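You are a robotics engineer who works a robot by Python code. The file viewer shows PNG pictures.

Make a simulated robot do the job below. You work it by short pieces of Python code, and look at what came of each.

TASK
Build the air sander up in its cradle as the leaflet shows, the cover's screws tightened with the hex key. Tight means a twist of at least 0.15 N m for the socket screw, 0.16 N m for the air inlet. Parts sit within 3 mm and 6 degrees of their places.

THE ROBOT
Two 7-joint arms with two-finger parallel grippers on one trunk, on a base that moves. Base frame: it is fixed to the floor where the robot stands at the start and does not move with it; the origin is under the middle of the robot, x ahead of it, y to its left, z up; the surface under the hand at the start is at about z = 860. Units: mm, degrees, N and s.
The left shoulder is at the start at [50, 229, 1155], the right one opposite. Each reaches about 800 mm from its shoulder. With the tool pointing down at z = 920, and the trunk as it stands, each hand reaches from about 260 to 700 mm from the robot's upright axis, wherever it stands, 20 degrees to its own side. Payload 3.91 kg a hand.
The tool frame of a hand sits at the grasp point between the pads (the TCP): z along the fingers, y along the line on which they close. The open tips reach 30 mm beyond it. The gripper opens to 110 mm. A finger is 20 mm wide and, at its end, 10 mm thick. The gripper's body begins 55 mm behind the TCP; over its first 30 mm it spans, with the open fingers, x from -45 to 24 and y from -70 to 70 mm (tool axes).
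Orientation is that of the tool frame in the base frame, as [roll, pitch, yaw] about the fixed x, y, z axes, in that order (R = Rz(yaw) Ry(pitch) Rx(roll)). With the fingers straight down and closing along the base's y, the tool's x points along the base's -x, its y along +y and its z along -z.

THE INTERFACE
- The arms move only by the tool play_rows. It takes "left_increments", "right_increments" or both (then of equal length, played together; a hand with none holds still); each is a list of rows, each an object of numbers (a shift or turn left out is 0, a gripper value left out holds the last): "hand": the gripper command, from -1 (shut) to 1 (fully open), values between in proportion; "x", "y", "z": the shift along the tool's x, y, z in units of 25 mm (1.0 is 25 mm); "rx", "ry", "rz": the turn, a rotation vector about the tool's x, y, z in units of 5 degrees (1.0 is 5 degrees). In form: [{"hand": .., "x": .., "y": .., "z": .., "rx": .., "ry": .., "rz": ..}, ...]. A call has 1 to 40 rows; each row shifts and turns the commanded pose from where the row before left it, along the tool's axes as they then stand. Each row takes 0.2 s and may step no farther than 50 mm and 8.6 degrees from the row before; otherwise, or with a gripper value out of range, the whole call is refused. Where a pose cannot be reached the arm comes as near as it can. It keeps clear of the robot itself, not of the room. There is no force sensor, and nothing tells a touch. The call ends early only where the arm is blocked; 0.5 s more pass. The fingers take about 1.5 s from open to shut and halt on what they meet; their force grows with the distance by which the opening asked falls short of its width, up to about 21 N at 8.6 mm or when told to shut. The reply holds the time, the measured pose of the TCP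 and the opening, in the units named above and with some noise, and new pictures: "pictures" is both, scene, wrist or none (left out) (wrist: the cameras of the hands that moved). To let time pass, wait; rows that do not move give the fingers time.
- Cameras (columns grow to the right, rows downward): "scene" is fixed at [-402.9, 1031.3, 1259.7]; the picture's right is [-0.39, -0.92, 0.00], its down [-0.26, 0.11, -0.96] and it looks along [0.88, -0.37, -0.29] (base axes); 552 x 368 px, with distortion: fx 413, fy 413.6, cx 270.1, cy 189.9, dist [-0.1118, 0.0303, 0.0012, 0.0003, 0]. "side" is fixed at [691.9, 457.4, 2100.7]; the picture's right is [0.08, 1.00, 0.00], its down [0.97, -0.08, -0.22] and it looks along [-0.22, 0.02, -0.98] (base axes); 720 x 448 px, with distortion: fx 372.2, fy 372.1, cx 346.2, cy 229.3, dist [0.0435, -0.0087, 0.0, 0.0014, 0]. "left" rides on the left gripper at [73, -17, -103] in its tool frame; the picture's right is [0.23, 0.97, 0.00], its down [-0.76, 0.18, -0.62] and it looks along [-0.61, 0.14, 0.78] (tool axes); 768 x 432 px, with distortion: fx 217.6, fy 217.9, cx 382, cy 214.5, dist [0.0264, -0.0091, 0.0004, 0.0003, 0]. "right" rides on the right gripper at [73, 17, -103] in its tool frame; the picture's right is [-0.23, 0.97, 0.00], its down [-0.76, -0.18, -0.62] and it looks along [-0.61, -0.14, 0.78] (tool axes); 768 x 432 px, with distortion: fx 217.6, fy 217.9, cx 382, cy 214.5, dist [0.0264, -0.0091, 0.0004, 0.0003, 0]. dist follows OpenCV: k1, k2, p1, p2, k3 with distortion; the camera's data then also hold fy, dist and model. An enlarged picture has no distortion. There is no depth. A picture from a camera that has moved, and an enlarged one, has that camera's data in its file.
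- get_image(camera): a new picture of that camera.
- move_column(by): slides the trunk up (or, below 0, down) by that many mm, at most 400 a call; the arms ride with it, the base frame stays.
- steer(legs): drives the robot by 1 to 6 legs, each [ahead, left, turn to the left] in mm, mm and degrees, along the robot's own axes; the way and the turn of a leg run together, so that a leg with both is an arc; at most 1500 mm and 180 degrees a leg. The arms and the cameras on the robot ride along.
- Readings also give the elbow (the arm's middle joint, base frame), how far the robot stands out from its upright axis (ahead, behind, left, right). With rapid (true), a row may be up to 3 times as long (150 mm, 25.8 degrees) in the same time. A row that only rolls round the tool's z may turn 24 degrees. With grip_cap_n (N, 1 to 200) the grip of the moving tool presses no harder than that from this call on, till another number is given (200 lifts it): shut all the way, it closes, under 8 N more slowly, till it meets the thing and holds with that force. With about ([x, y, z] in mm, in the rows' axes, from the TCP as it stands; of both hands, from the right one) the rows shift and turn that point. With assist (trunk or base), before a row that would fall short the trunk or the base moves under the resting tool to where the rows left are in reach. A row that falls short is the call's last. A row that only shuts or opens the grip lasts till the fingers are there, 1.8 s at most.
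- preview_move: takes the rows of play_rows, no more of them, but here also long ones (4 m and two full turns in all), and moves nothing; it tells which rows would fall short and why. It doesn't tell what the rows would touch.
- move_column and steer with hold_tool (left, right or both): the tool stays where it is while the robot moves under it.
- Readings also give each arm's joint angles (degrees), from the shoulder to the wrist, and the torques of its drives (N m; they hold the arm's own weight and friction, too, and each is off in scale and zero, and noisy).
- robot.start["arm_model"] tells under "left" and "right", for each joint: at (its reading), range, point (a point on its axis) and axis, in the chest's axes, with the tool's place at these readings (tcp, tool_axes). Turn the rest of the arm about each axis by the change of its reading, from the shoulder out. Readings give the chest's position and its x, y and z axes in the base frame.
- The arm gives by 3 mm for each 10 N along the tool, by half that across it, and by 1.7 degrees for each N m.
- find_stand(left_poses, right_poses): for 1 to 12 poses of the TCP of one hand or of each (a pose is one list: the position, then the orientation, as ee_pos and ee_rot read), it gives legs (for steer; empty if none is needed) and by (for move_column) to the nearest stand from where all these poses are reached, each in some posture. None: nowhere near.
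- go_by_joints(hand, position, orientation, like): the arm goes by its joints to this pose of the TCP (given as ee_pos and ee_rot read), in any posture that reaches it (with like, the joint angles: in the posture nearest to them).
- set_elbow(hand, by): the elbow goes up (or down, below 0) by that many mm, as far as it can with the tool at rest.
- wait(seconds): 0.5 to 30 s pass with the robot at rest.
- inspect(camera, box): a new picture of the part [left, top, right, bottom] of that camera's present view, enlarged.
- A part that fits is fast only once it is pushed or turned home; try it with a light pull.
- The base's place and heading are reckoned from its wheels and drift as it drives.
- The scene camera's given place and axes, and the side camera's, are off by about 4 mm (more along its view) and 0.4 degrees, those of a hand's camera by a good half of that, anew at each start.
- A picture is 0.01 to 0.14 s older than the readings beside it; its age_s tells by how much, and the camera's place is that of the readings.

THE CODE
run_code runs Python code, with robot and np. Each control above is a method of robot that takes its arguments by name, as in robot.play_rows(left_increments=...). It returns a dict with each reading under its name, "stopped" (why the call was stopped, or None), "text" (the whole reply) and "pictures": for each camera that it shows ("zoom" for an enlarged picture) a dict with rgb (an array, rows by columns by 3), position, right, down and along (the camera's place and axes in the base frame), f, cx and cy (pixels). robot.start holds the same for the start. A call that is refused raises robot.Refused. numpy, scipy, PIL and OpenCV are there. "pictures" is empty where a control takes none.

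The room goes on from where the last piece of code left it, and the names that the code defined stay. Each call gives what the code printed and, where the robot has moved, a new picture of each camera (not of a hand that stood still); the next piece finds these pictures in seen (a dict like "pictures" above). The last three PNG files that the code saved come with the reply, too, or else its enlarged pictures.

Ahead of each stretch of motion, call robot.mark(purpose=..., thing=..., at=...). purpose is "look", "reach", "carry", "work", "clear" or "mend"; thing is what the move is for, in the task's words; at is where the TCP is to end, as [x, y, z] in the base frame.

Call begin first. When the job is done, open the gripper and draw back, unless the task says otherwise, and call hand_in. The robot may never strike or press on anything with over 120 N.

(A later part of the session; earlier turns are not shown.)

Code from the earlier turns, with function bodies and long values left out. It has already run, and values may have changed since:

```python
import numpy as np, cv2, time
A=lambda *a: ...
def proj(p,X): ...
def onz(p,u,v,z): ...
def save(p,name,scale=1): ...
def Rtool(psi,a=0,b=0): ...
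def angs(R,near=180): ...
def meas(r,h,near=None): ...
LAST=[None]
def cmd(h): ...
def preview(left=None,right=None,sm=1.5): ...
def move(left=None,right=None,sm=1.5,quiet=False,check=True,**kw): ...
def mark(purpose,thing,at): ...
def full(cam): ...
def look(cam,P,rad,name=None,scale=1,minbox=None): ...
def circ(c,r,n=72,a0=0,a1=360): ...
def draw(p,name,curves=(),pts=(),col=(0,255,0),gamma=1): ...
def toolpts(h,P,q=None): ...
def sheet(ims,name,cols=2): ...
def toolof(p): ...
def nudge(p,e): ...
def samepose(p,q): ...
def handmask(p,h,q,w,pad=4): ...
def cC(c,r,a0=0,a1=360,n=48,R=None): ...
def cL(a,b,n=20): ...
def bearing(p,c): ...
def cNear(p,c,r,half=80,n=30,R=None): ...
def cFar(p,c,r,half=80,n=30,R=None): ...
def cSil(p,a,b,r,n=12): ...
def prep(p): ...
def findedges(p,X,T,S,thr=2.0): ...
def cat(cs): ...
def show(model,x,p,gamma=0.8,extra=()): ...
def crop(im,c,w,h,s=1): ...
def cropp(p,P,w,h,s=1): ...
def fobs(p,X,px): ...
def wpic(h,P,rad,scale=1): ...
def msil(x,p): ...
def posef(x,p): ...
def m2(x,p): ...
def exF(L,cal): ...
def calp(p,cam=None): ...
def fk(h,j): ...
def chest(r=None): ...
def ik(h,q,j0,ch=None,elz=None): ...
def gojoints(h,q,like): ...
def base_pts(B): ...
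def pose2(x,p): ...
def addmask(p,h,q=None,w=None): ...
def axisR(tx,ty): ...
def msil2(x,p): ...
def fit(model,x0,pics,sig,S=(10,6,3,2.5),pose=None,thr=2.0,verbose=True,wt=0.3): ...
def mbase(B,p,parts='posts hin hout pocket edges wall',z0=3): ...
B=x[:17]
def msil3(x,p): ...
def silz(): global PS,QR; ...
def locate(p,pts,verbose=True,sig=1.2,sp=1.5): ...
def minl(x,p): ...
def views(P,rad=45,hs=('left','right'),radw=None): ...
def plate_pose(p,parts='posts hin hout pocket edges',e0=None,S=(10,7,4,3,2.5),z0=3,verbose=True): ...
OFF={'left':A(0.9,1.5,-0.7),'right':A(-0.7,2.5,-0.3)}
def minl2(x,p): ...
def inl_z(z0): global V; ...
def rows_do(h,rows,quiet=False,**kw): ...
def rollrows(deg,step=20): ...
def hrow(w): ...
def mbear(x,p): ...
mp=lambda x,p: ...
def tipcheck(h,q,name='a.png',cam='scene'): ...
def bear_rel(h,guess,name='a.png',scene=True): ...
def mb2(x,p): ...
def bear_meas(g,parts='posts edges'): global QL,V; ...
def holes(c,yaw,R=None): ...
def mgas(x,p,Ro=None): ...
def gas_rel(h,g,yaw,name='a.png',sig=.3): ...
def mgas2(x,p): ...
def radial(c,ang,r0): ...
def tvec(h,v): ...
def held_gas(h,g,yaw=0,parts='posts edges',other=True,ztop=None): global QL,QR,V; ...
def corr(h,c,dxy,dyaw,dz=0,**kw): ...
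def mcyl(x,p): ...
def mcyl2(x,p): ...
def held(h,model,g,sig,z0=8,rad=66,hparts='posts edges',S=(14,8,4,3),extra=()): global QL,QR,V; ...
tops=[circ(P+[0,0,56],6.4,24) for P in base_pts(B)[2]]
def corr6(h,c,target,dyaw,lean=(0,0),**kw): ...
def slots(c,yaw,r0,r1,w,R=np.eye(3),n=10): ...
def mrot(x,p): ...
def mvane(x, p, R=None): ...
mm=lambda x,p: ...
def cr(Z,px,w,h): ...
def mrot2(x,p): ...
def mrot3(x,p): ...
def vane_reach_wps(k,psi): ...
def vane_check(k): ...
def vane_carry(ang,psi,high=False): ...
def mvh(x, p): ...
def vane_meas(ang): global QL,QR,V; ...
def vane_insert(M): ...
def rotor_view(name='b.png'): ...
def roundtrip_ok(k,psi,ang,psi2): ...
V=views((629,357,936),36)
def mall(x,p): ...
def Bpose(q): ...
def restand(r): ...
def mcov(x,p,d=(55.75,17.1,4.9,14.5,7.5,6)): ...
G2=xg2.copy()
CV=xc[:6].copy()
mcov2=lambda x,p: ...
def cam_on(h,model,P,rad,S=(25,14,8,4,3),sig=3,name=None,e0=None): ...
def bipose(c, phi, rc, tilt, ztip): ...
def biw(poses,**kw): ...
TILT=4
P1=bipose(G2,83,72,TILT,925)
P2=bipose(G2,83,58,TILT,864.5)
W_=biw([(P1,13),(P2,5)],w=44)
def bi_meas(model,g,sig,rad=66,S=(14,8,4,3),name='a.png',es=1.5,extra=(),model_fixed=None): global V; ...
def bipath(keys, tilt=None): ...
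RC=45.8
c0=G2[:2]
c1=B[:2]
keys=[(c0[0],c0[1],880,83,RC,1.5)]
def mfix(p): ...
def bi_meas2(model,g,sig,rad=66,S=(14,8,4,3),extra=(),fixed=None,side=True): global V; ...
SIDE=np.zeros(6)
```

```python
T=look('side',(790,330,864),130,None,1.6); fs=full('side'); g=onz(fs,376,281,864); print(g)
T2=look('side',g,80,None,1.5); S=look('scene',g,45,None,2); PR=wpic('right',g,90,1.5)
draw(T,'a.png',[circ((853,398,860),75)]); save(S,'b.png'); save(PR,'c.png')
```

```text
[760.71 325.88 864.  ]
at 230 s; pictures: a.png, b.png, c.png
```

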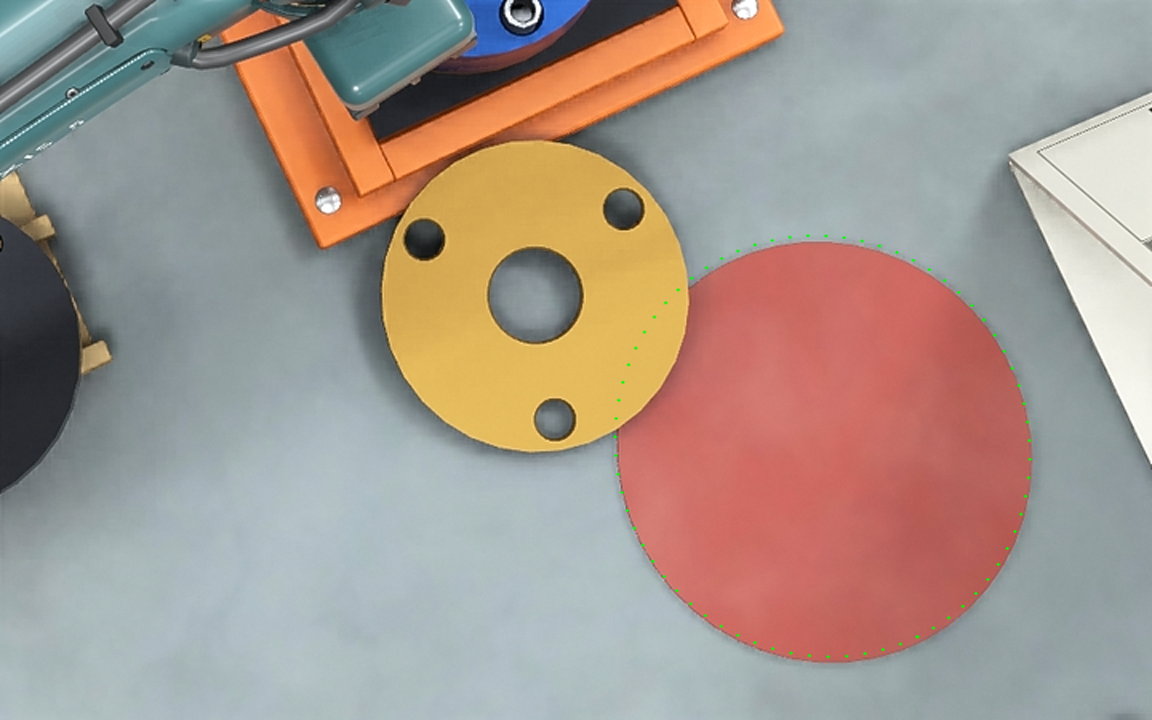

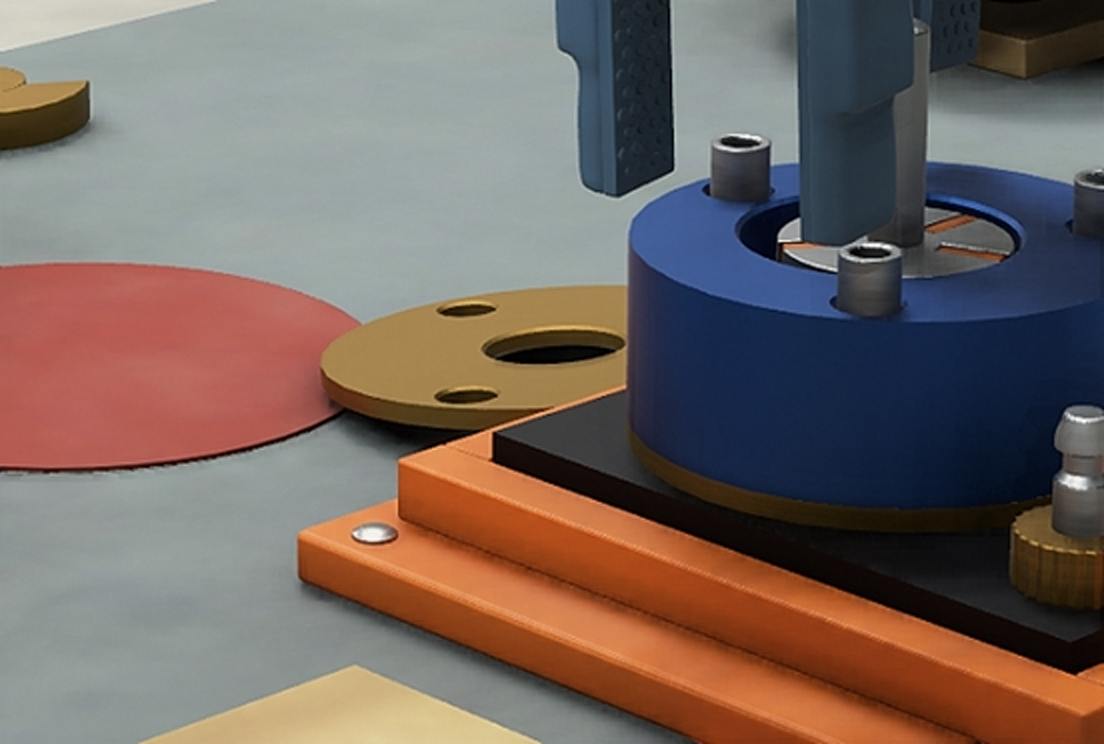

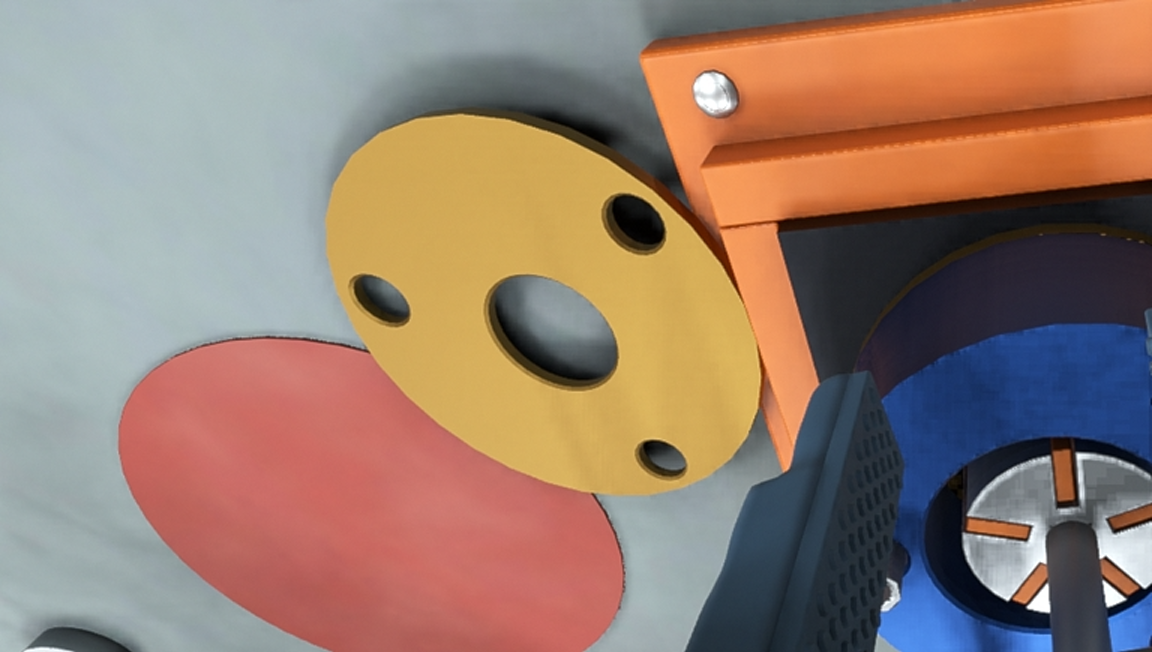

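```python
PRw=wpic('right',(610,357,905),110,1.5); QR=plate_pose(PRw,'posts edges',z0=48); PR=samepose(PR,QR)
PLw=wpic('left',(610,357,905),110,1.5); QL=plate_pose(PLw,'posts edges',z0=48)
x=fit(mgas2,[759,326,870,-15,6,0],[T2],[3,3,.1,5,.1,.1],S=(20,10,6,3))
x=fit(mgas2,x,[T2,PR,S],[3,3,3,3,3,3],S=(20,12,6,4,3)); G2=x.copy()
sheet([cv2.resize(crop(show(mgas2,x,p),proj(p,x[:3]),760,640),(570,480),interpolation=cv2.INTER_AREA) for p in (T2,PR,S)],'a.png',3)
# side camera check on the posts
TS=look('side',(629,357,940),85,None,1.5)
```

```text
fit [-0.82  1.36  0.06  0.01  0.01 -0.  ] 
   +- [0.36 0.34 0.47 0.08 0.07 0.07] | n 108 of 256 inl 0.86 med 0.29
tool [636.67 299.62 987.13 277.54  -4.01   0.03] minus cmd [-1.12  2.01 -0.4   0.04 -0.01  0.03]
fit [-0.79  1.01 -0.68  0.01  0.01  0.02] 
   +- [0.33 0.33 0.48 0.08 0.07 0.07] | n 134 of 256 inl 0.72 med 0.32
tool [622.01 414.85 986.82  97.02  -3.69   0.03] minus cmd [ 0.92  3.54 -1.41 -0.48  0.31  0.03]
fit [761.8  325.76 870.   -16.19   6.    -0.  ] 
   +- [0.14 0.14 0.1  0.28 0.1  0.1 ] | n 202 of 202 inl 0.98 med 0.30
fit [761.8  325.89 870.98 -16.21   5.95  -0.07] 
   +- [0.1  0.1  0.11 0.22 0.18 0.17] | n 563 of 636 inl 0.72 med 0.62
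at 230 s; pictures: a.png
```

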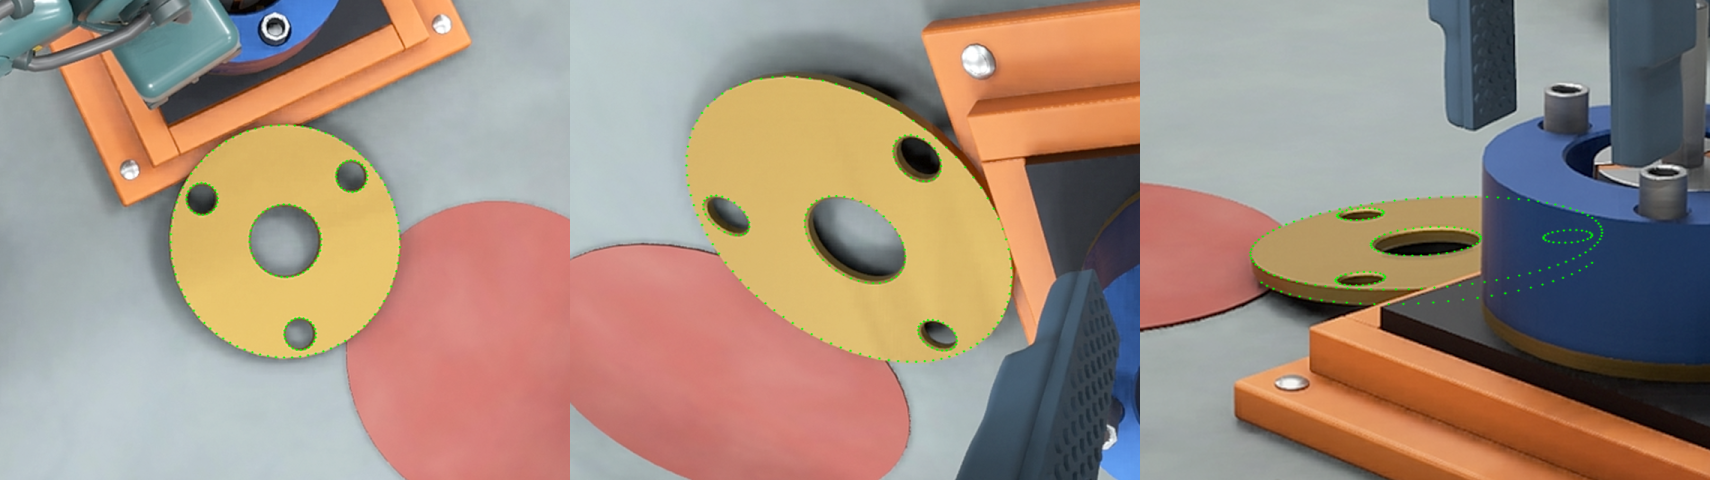

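```python
def bipose2(c,lean,phi,rc,depth,tilt=None):
    tilt=TILT if tilt is None else tilt; Ro=axisR(*lean); out={}
    for h,ps in (('left',phi),('right',phi+180)):
        R=Ro@Rtool(ps,-tilt,0); k=A(c[:3])+Ro@A(rc*np.cos(np.radians(ps)),rc*np.sin(np.radians(ps)),-depth)
        out[h]=np.r_[k-R@A(-10,0,30)-OFF[h],angs(R,ps)]
    return out
OFF['left']=A(0.7,3.3,-1.6); OFF['right']=A(-1.2,2.0,-0.8)
mark('mend','second end plate',bipose2(G2,G2[4:6],82,51,5.3)['left'][:3])
W_=biw([(bipose2((640,355,965),(0,0),96,64,0),2),(bipose2((730,335,965),(3,0),87,64,0),3.5),(bipose2(G2[:3]+[3,0,35],G2[4:6],82,62,5.3),3),(bipose2(G2,G2[4:6],82,57,4.5),3)])
r=move(**W_)
x=bi_meas2(mgas2,G2,[.3,.3,.3,.3,.2,.2])
```

```text
t=232.8 left cmd [773.23 390.95 896.26  82.45  -4.74   5.92] err [ 0.8   1.24  0.54  0.19  0.34 -0.12] w 43.8 
    j [ 74.3  40.3 -82.6  92.6  85.2 -88.6 -46.3] tq [11.77  1.76  6.8   2.22  0.1  -0.06  0.06]
t=232.8 right cmd [756.   255.46 897.29 261.63  -3.22  -5.91] err [ 0.08 -0.21 -0.59  0.21  0.02 -0.09] w 44.8 
    j [ 74.5   7.1 -83.7  78.3  80.6 -89.1 -11.7] tq [19.85 -1.06  7.81  2.41  0.14  0.13  0.26]
fit [761.82 325.7  870.95 -16.16   5.97  -0.07  -1.3    0.12  -1.03  -0.39  -0.36  -0.41] 
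   +- [0.12 0.13 0.11 0.18 0.16 0.15 0.29 0.91 0.98 0.34 0.73 0.82] | n 336 of 838 inl 0.89 med 0.30
left -cmd [ 0.77  2.84 -1.29  0.1   0.15 -0.21] corner r [60.85 60.72] z [868.19 863.84]
right -cmd [-1.08  1.12 -1.25  0.22  0.09 -0.18] corner r [61.73 62.13] z [864.43 869.17]
offset from base [132.88 -31.19]
at 233 s; pictures: scene, right, left, side, a.png
```

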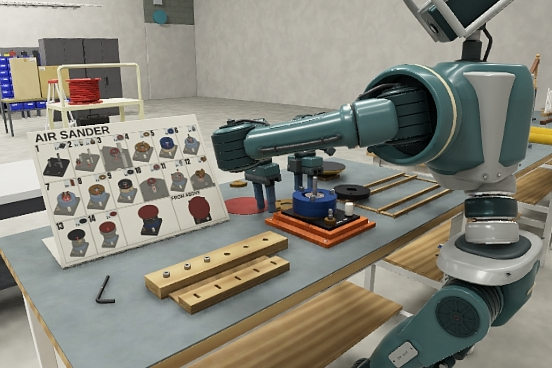

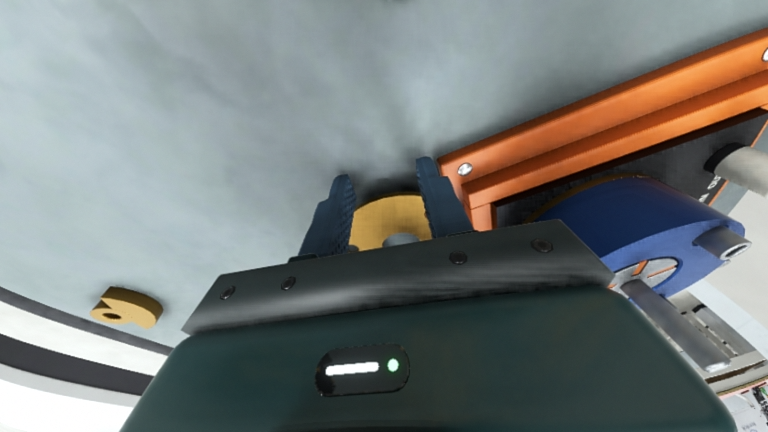

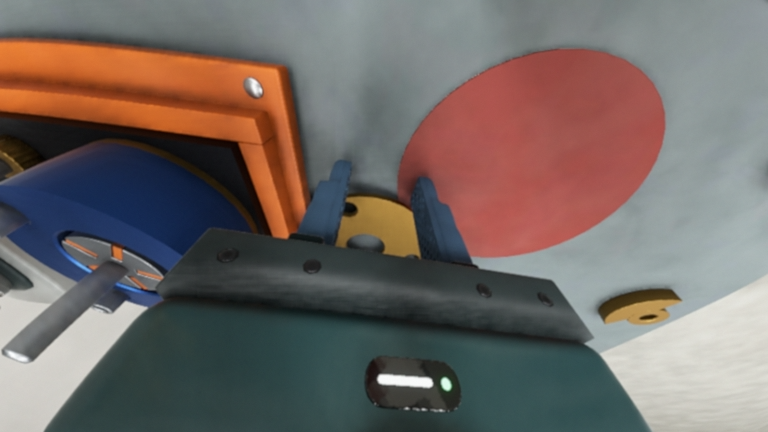

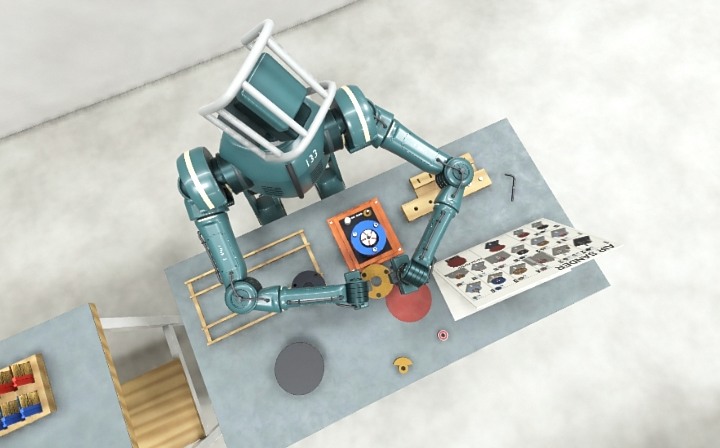

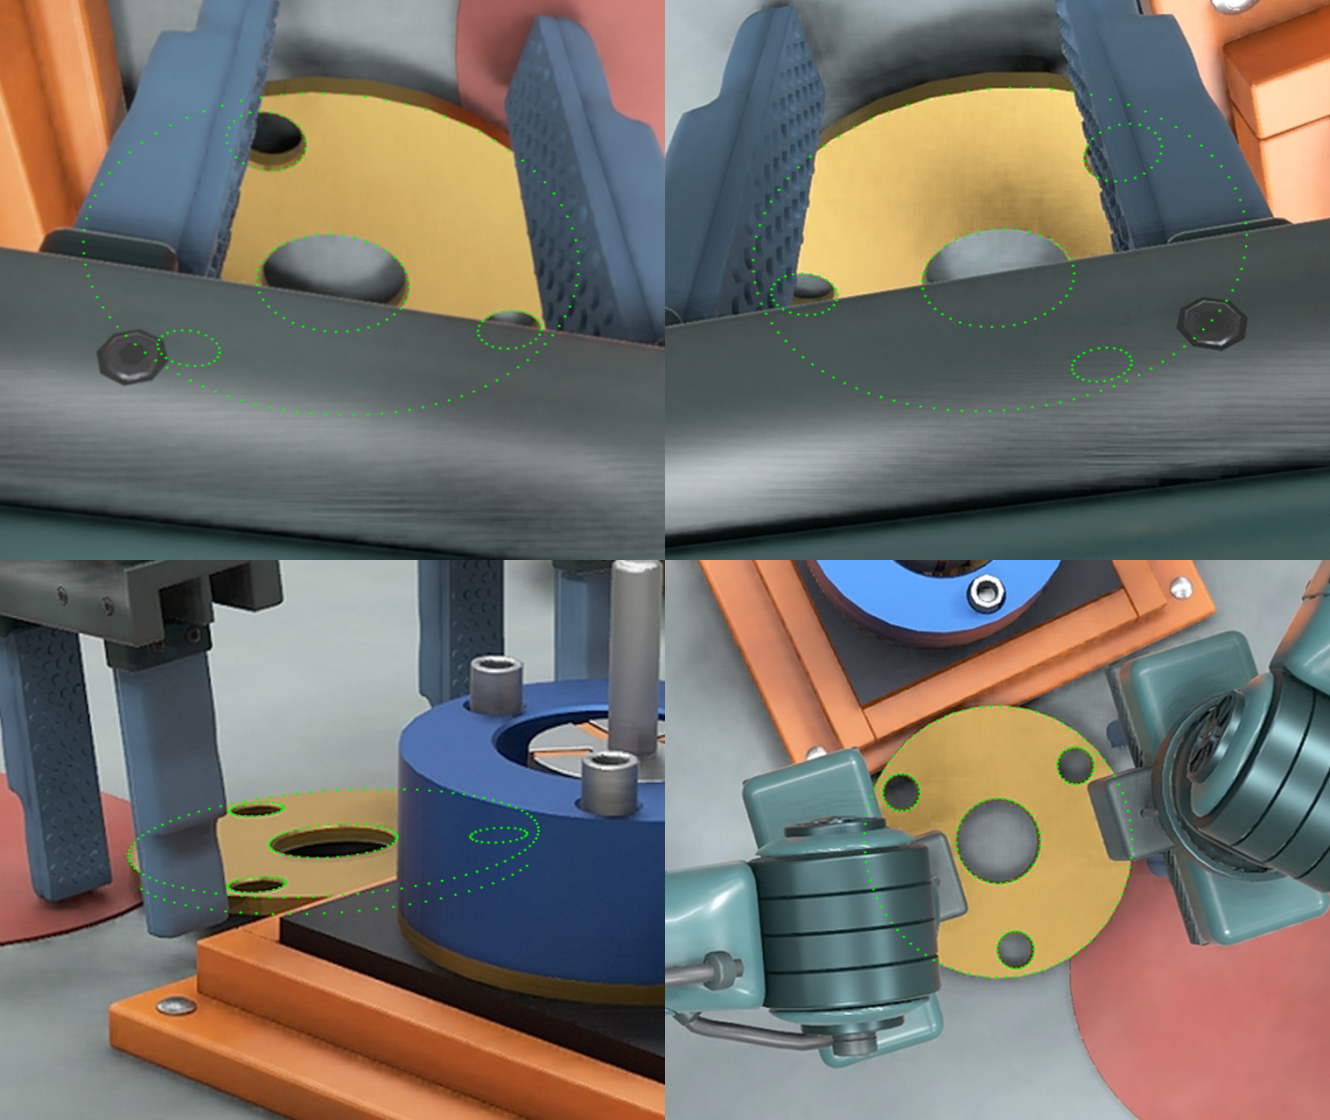

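```python
OFF['left']=A(0.75,2.9,-1.3); OFF['right']=A(-1.1,1.3,-1.2)
DEP=5.5; RC=42.5
r=move(**biw([(bipose2(G2,G2[4:6],82,52,DEP),2),(bipose2(G2,G2[4:6],82,RC,DEP),4)]),sm=1)
mark('carry','second end plate',bipose2((B[0],B[1],941),(0,0),98,RC,DEP)['left'][:3])
r=move(**biw([(bipose2(G2[:3]+[2,0,8],G2[4:6],82,RC,DEP),3),(bipose2(G2[:3]+[0,2,30],(0,0),84,RC,DEP),5)]),sm=2)
x=bi_meas2(mgas2,A(G2[0],G2[1]+2,G2[2]+29,-14.2,0,0),[1,1,2,1,1,1])
```

```text
t=234.4 left cmd [771.07 377.   895.16  82.45  -4.74   5.92] err [ 4.09  9.39 -0.16 -0.21  1.24  0.18] w 44.2 
    j [ 74.3  38.8 -82.9  92.   84.5 -89.6 -45.6] tq [10.76 -8.7   7.73  5.73  2.51  2.75  0.27]
t=234.4 right cmd [757.8  270.52 896.51 261.63  -3.22  -5.91] err [-1.33 -7.56  0.09  0.21  1.42 -0.19] w 45.0 
    j [ 74.8   4.6 -83.9  75.2  80.5 -90.2 -12.2] tq [20.76 -8.14 10.46  3.54  0.73  5.    0.29]
t=236.9 left cmd [766.75 379.26 926.01  84.    -4.     0.  ] err [ 3.32  9.25 -1.01 -0.16  1.8   0.4 ] w 44.4 
    j [ 78.6  42.4 -83.3  99.9  83.2 -88.7 -39.4] tq [11.8  -7.68  9.35  5.6   2.27  2.76  0.25]
t=236.9 right cmd [757.2  272.32 925.91 264.    -4.     0.  ] err [ 1.17 -7.59 -2.61  0.04  1.8  -0.3 ] w 45.0 
    j [ 79.5   5.8 -85.   81.3  79.7 -90.   -9.1] tq [20.69 -7.1  12.8   3.97  0.77  5.17  0.37]
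fit [762.72 328.58 898.02 -14.     0.34  -0.25   0.35   2.71  -2.05   0.39  -0.16  -0.06] 
   +- [0.17 0.23 0.18 0.39 0.35 0.35 0.39 0.95 1.   0.62 1.05 1.67] | n 200 of 838 inl 0.82 med 0.43
left -cmd [ 3.38  9.49 -4.23 -0.28  1.63  0.19] corner r [53.87 54.42] z [892.3  892.15]
right -cmd [ 0.14 -3.26 -2.07  0.14  1.74 -0.37] corner r [53.76 53.33] z [894.11 894.4 ]
offset from base [133.78 -28.3 ]
at 237 s; pictures: scene, right, left, side, a.png
```

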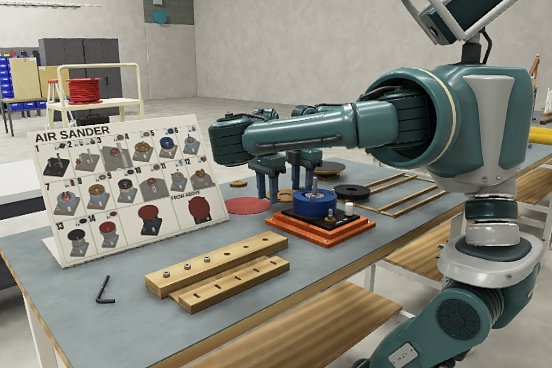

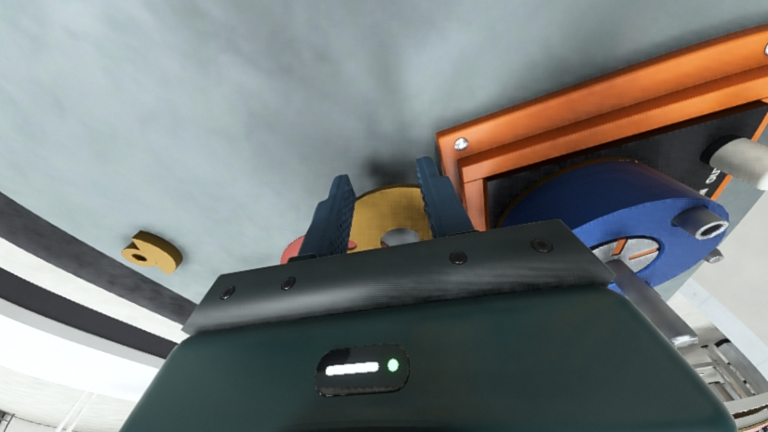

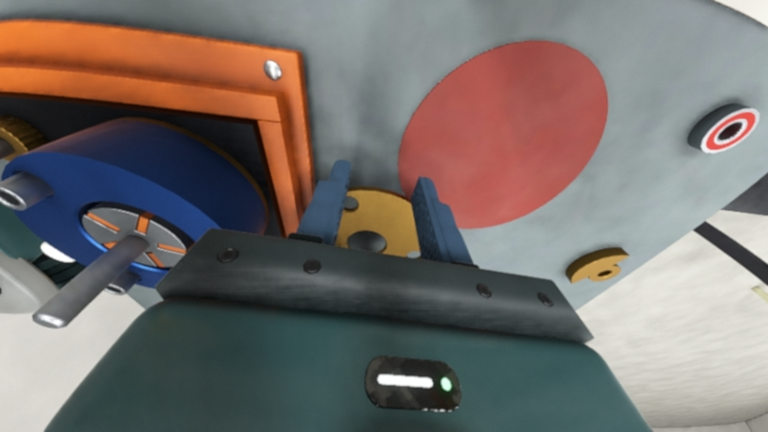

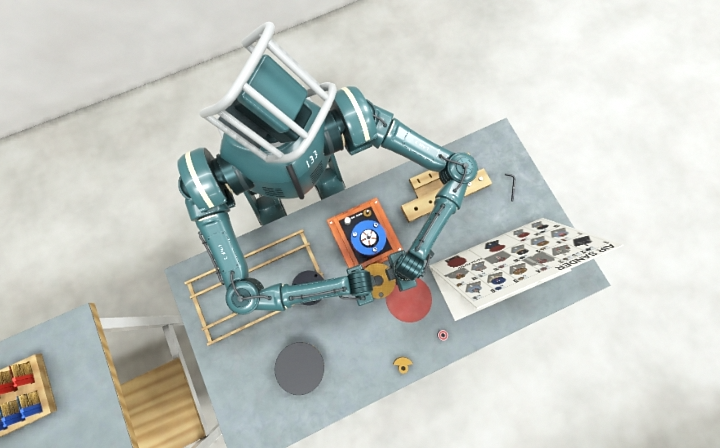

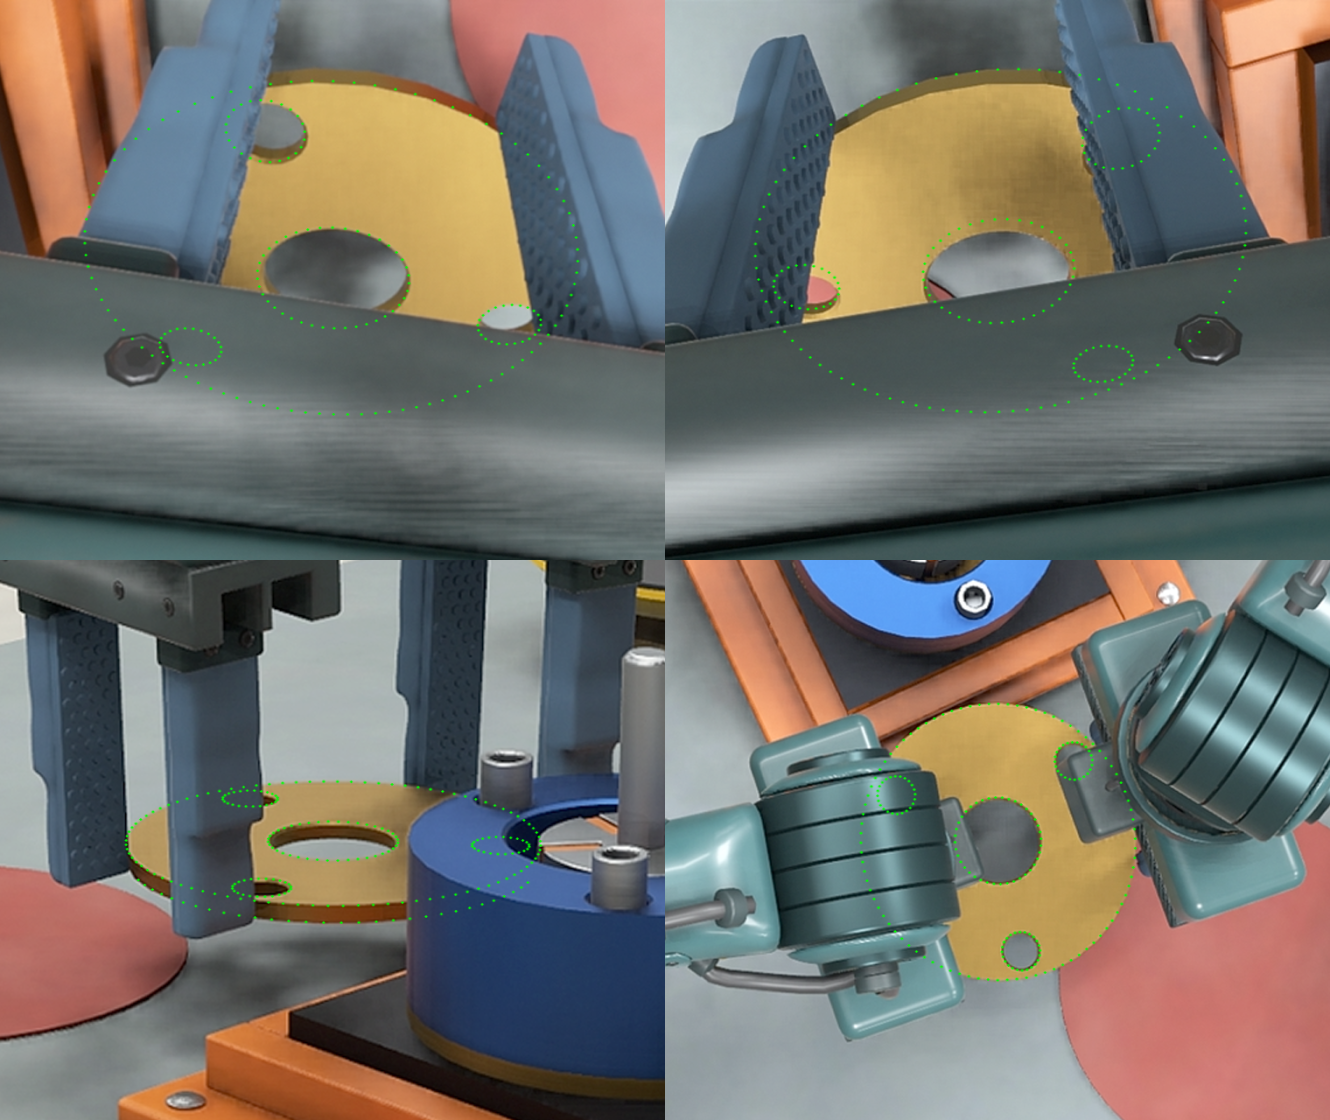

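```python
W_=biw([(bipose2((748,330,965),(0,0),88,RC,DEP),9),(bipose2((705,340,1001),(0,0),92,RC,DEP),8),(bipose2((668,348,1002),(0,0),95,RC,DEP),5.3),(bipose2((628.3,356.2,1001),(0,0),98,RC,DEP),6),(bipose2((628.3,356.2,962),(0,0),98,RC,DEP),7)])
r=move(**W_,sm=2.5)
for h in OFF: print(h,meas(r,h)-cmd(h))
def bi_meas2(model,g,sig,rad=66,S=(14,8,4,3),extra=(),fixed=None,side=True,es=1.2,small=False):
    global V
    V=views(g[:3],rad); n=len(g)
    for h in('left','right'): V[h]=nudge(V[h],np.r_[(meas(LAST[0],h)[:3]+RB[h]-toolof(V[h])[:3])*.5,0,0,0])
    if side:
        V['side']=look('side',g[:3],85,None,1.5)
        for h in('left','right'): addmask(V['side'],h)
    ps=lambda x,p:nudge(p,np.r_[x[n:n+3],0,0,0]) if p['cam']=='left' else nudge(p,np.r_[x[n+3:n+6],0,0,0]) if p['cam']=='right' else nudge(p,SIDE) if p['cam']=='side' else p
    for p in V.values(): p['cam0']=p['position'].copy()
    mm=lambda x,p:model(x[:n],p)+(fixed(p) if fixed else [])
    x=fit(lambda x,p:mm(x,p),g,[V[k] for k in V if k in('scene','side')],sig,S=S,pose=lambda x,p:nudge(p,SIDE) if p['cam']=='side' else p)
    x=fit(mm,np.r_[x,np.zeros(6)],list(V.values()),np.r_[sig,[es]*6],S=S[1:],pose=ps)
    for k in V:
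        V[k]=ps(x,V[k])
        if k in('left','right'):
            q=toolof(V[k]); w=LAST[0][k+'_width']; K=toolpts(k,[(-10,-w/2,30),(-10,w/2,30)],q)
            print(k,'-cmd',q-cmd(k),'corner r',np.linalg.norm(K[:,:2]-x[:2],axis=1),'z',K[:,2])
    sheet([cv2.resize(crop(show(mm,x,p,0.8,extra),proj(p,x[:3]),760,640),(475,400) if small else (665,560),interpolation=cv2.INTER_AREA) for k,p in V.items() if not small or k in('scene','side')],'a.png',2)
    print('offset from base',x[:2]-B[:2]); return x[:n]
RB={'left':A(-0.3,0.8,-1.0),'right':A(-1.2,1.6,-0.4)}
x=bi_meas2(mgas2,A(B[0],B[1],959,0,0,0),[2,2,2,2,1,1],extra=tops)
```

```text
t=244.9 left cmd [619.96 407.34 987.03  98.    -4.     0.  ] err [ 1.21  9.39 -2.43  0.04  1.7   0.1 ] w 44.6 
    j [ 78.9  61.3 -76.2 135.8  89.6 -94.3  -8.3] tq [ 7.72 -5.51  7.63  2.25  0.63  4.11  0.16]
t=244.9 right cmd [636.99 300.86 986.93 278.    -4.     0.  ] err [ 1.07 -7.09 -1.73  0.24  1.9  -0.3 ] w 45.2 
    j [ 82.1   2.4 -81.7 101.5  84.1 -97.3   0. ] tq [16.78 -6.88 13.17  1.58 -0.18  6.01  0.4 ]
left [ 1.21  9.39 -2.43  0.04  1.7   0.1 ]
right [ 1.07 -7.09 -1.73  0.24  1.9  -0.3 ]
fit [628.95 356.68 959.79  -0.03   1.17   0.32] 
   +- [0.19 0.23 0.12 0.48 0.17 0.18] | n 190 of 434 inl 0.77 med 0.56
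fit [628.98 356.64 959.77   0.02   1.24   0.31  -0.61   0.3   -0.52  -0.34   0.45  -0.29] 
   +- [0.18 0.21 0.12 0.33 0.16 0.18 0.32 0.61 0.73 0.34 0.65 0.76] | n 273 of 838 inl 0.75 med 0.52
left -cmd [ 0.77 10.33 -2.54 -0.11  1.67  0.05] corner r [55.02 55.16] z [954.95 954.9 ]
right -cmd [ 1.03 -5.58 -1.81  0.25  2.   -0.34] corner r [55.75 55.78] z [955.35 955.62]
offset from base [ 0.03 -0.25]
at 245 s; pictures: scene, right, left, side, a.png
```

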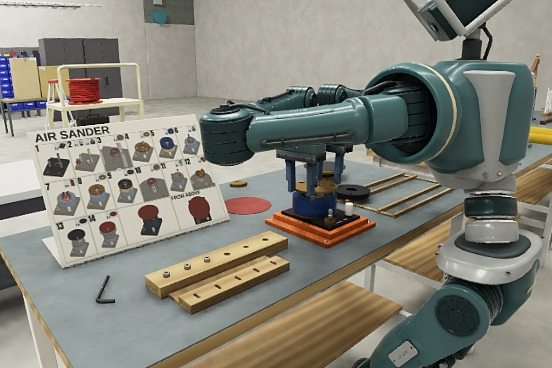

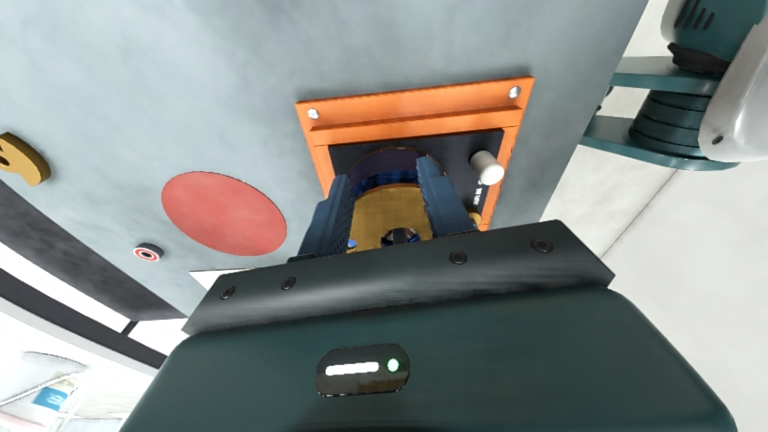

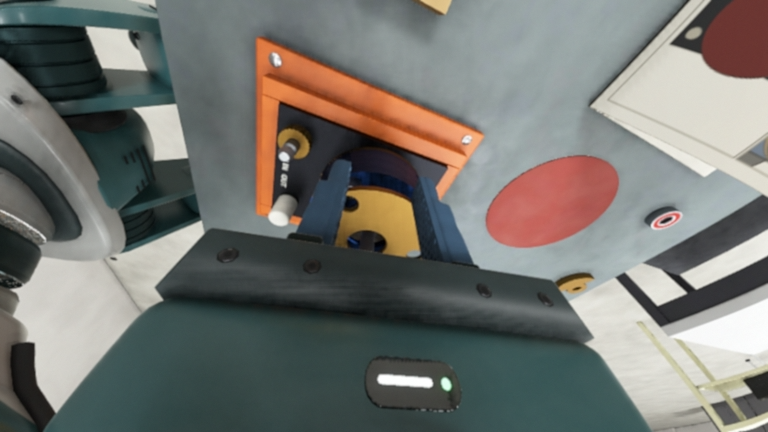

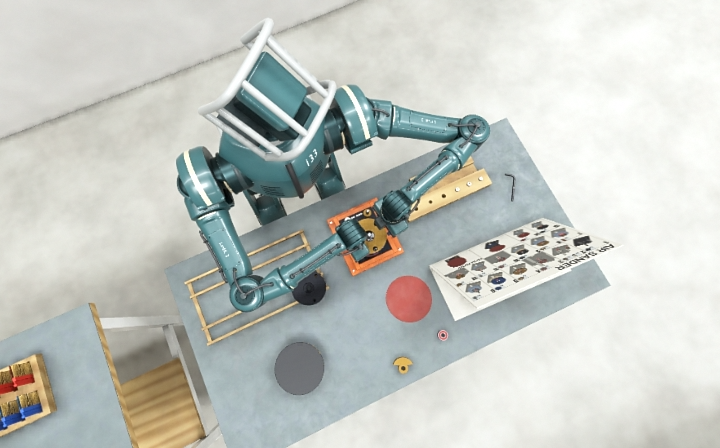

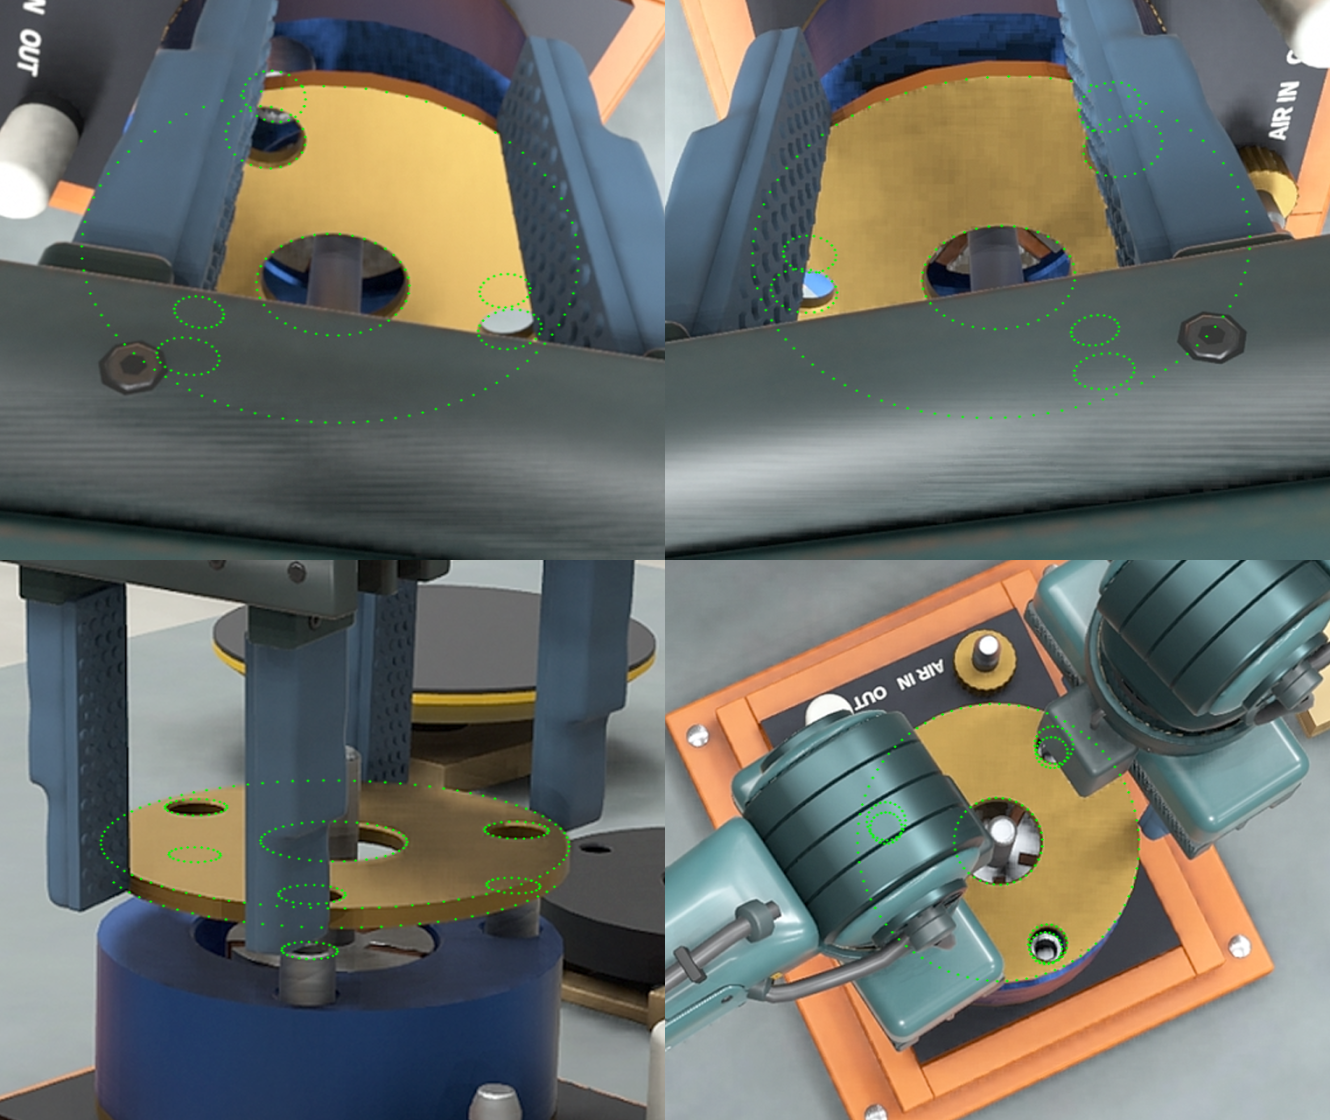

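```python
W_=biw([(bipose2((628.3,356.45,957),(-0.7,-0.2),98,RC,DEP),2),(bipose2((628.3,356.45,943),(-0.7,-0.2),98,RC,DEP),5)])
r=move(**W_,sm=1.5)
x=bi_meas2(mgas2,A(B[0],B[1],941,0,0,0),[2,2,2,2,1,1],extra=tops,small=True)
```

```text
t=247.0 left cmd [619.67 407.5  968.12  97.95  -3.9   -0.72] err [ 0.25  8.08 -0.42  0.19  1.8   0.12] w 44.8 
    j [ 76.5  61.4 -77.9 136.2  85.4 -92.6  -8. ] tq [ 7.38 -4.29  7.29  3.18  0.74  3.93  0.13]
t=247.0 right cmd [636.71 301.03 967.83 278.05  -4.1    0.72] err [ 2.28 -7.37 -0.63  0.29  2.   -0.32] w 45.2 
    j [ 80.5   2.8 -83.7 102.1  81.3 -95.5   0. ] tq [15.94 -7.04 12.66  2.8   0.01  5.89  0.36]
fit [628.94 357.04 941.2    0.12   0.57   0.08] 
   +- [0.17 0.22 0.13 0.44 0.18 0.19] | n 191 of 434 inl 0.74 med 0.51
fit [628.96 356.98 941.2    0.21   0.6    0.03  -0.73   0.86  -0.75  -0.1    0.42  -0.31] 
   +- [0.17 0.21 0.12 0.3  0.17 0.18 0.31 0.55 0.64 0.29 0.59 0.68] | n 273 of 838 inl 0.73 med 0.44
left -cmd [ 0.7  10.14 -1.96  0.05  1.86  0.19] corner r [54.89 55.08] z [936.33 936.74]
right -cmd [ 1.05 -5.54 -1.23  0.32  1.98 -0.27] corner r [55.8  55.79] z [937.17 936.81]
offset from base [0.01 0.09]
at 247 s; pictures: scene, right, left, side, a.png
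```

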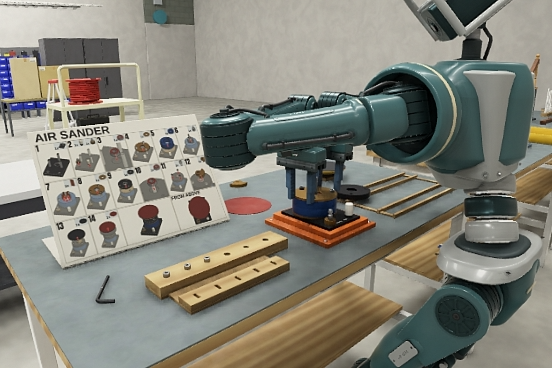

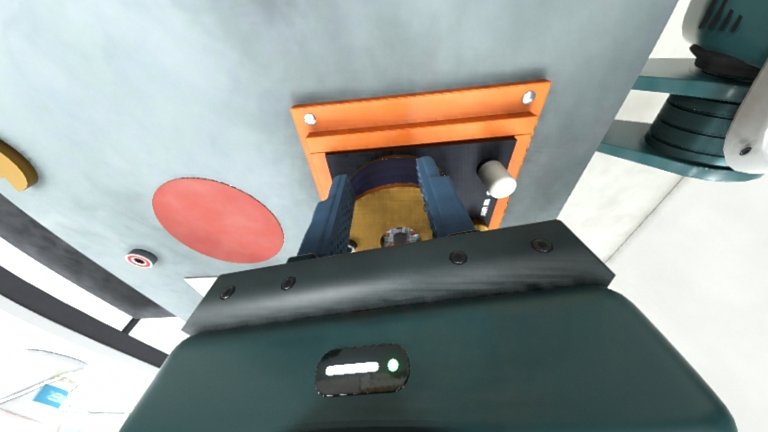

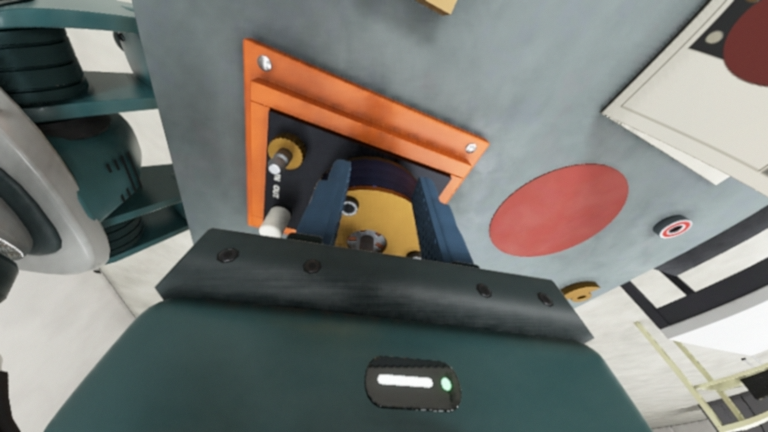

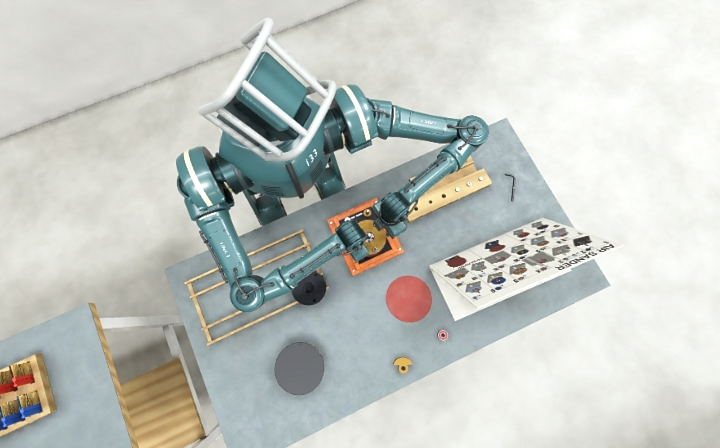

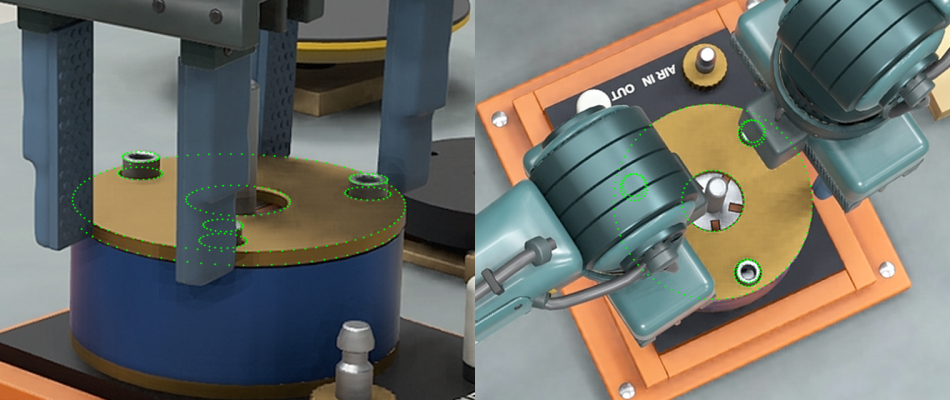

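```python
mark('clear','second end plate',bipose2((628.3,356.4,1000),(0,0),98,60,DEP)['left'][:3])
r=move(**biw([(bipose2((628.3,356.45,942),(-0.7,-0.2),98,58,DEP),4),(bipose2((632,352,1000),(0,0),96,62,DEP),3)]),sm=1.2,quiet=True)
DEP=12.2; OFF['left']=A(0.7,2.6,-1.0); OFF['right']=A(-1.1,1.8,-0.8)
mark('reach','cover',bipose2(CV,(0,0),92,51,DEP)['left'][:3])
r=move(**biw([(bipose2((675,190,1005),(0,0),93,64,DEP),4.5),(bipose2((689,120,950),(0,0),92,64,DEP),3),(bipose2(CV,(0,0),92,57,DEP-0.7),4.5)]))
x=bi_meas2(mcov2,CV,[.3,.3,.3,.3,.2,.2],small=True)
S=look('scene',(629,357,941),45,None,2); xx=fit(mgas2,[628.9,356.9,941,0,0,0],[S],[.3,.3,2,1,1,1],S=(8,5,3)); save(crop(show(mgas2,xx,S),proj(S,xx[:3]),700,450),'b.png')
```

```text
t=252.5 left cmd [686.13 183.88 904.33  92.    -4.     0.  ] err [ 2.13  2.22  0.27  0.04  0.3  -0.1 ] w 44.0 
    j [ 76.6  13.8 -87.9 101.2  77.1 -87.7  -1.2] tq [11.16 -0.33  6.74  2.19 -0.08  0.02  0.08]
t=252.5 right cmd [692.75  46.63 904.13 272.    -4.     0.  ] err [-0.65 -0.93 -0.43  0.24 -0.1  -0.1 ] w 44.6 
    j [ 70.7  49.  -80.6 117.7  78.3 -87.5 -24.6] tq [15.16  2.24  8.2   2.37  0.11  0.15  0.22]
fit [689.25 117.49 885.57   0.05  -0.12   0.02] 
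   +- [0.12 0.15 0.12 0.23 0.15 0.15] | n 267 of 426 inl 0.80 med 0.39
fit [689.26 117.47 885.55   0.03  -0.2   -0.01  -0.77   0.61  -0.83   0.09   1.09   0.65] 
   +- [0.12 0.15 0.12 0.22 0.14 0.14 0.41 0.7  0.78 0.35 0.71 0.84] | n 311 of 806 inl 0.84 med 0.41
left -cmd [ 1.24  3.69 -1.49 -0.17  0.36  0.01] corner r [62.14 62.39] z [873.54 873.54]
right -cmd [-0.28  1.48 -0.18  0.34  0.07 -0.17] corner r [61.69 61.48] z [874.64 874.77]
offset from base [  60.31 -239.42]
fit [628.75 356.78 940.76  -0.39  -0.04  -0.  ] 
   +- [0.22 0.24 0.12 0.37 0.13 0.13] | n 205 of 232 inl 0.71 med 0.37
at 252 s; pictures: scene, right, left, side, a.png, b.png
```

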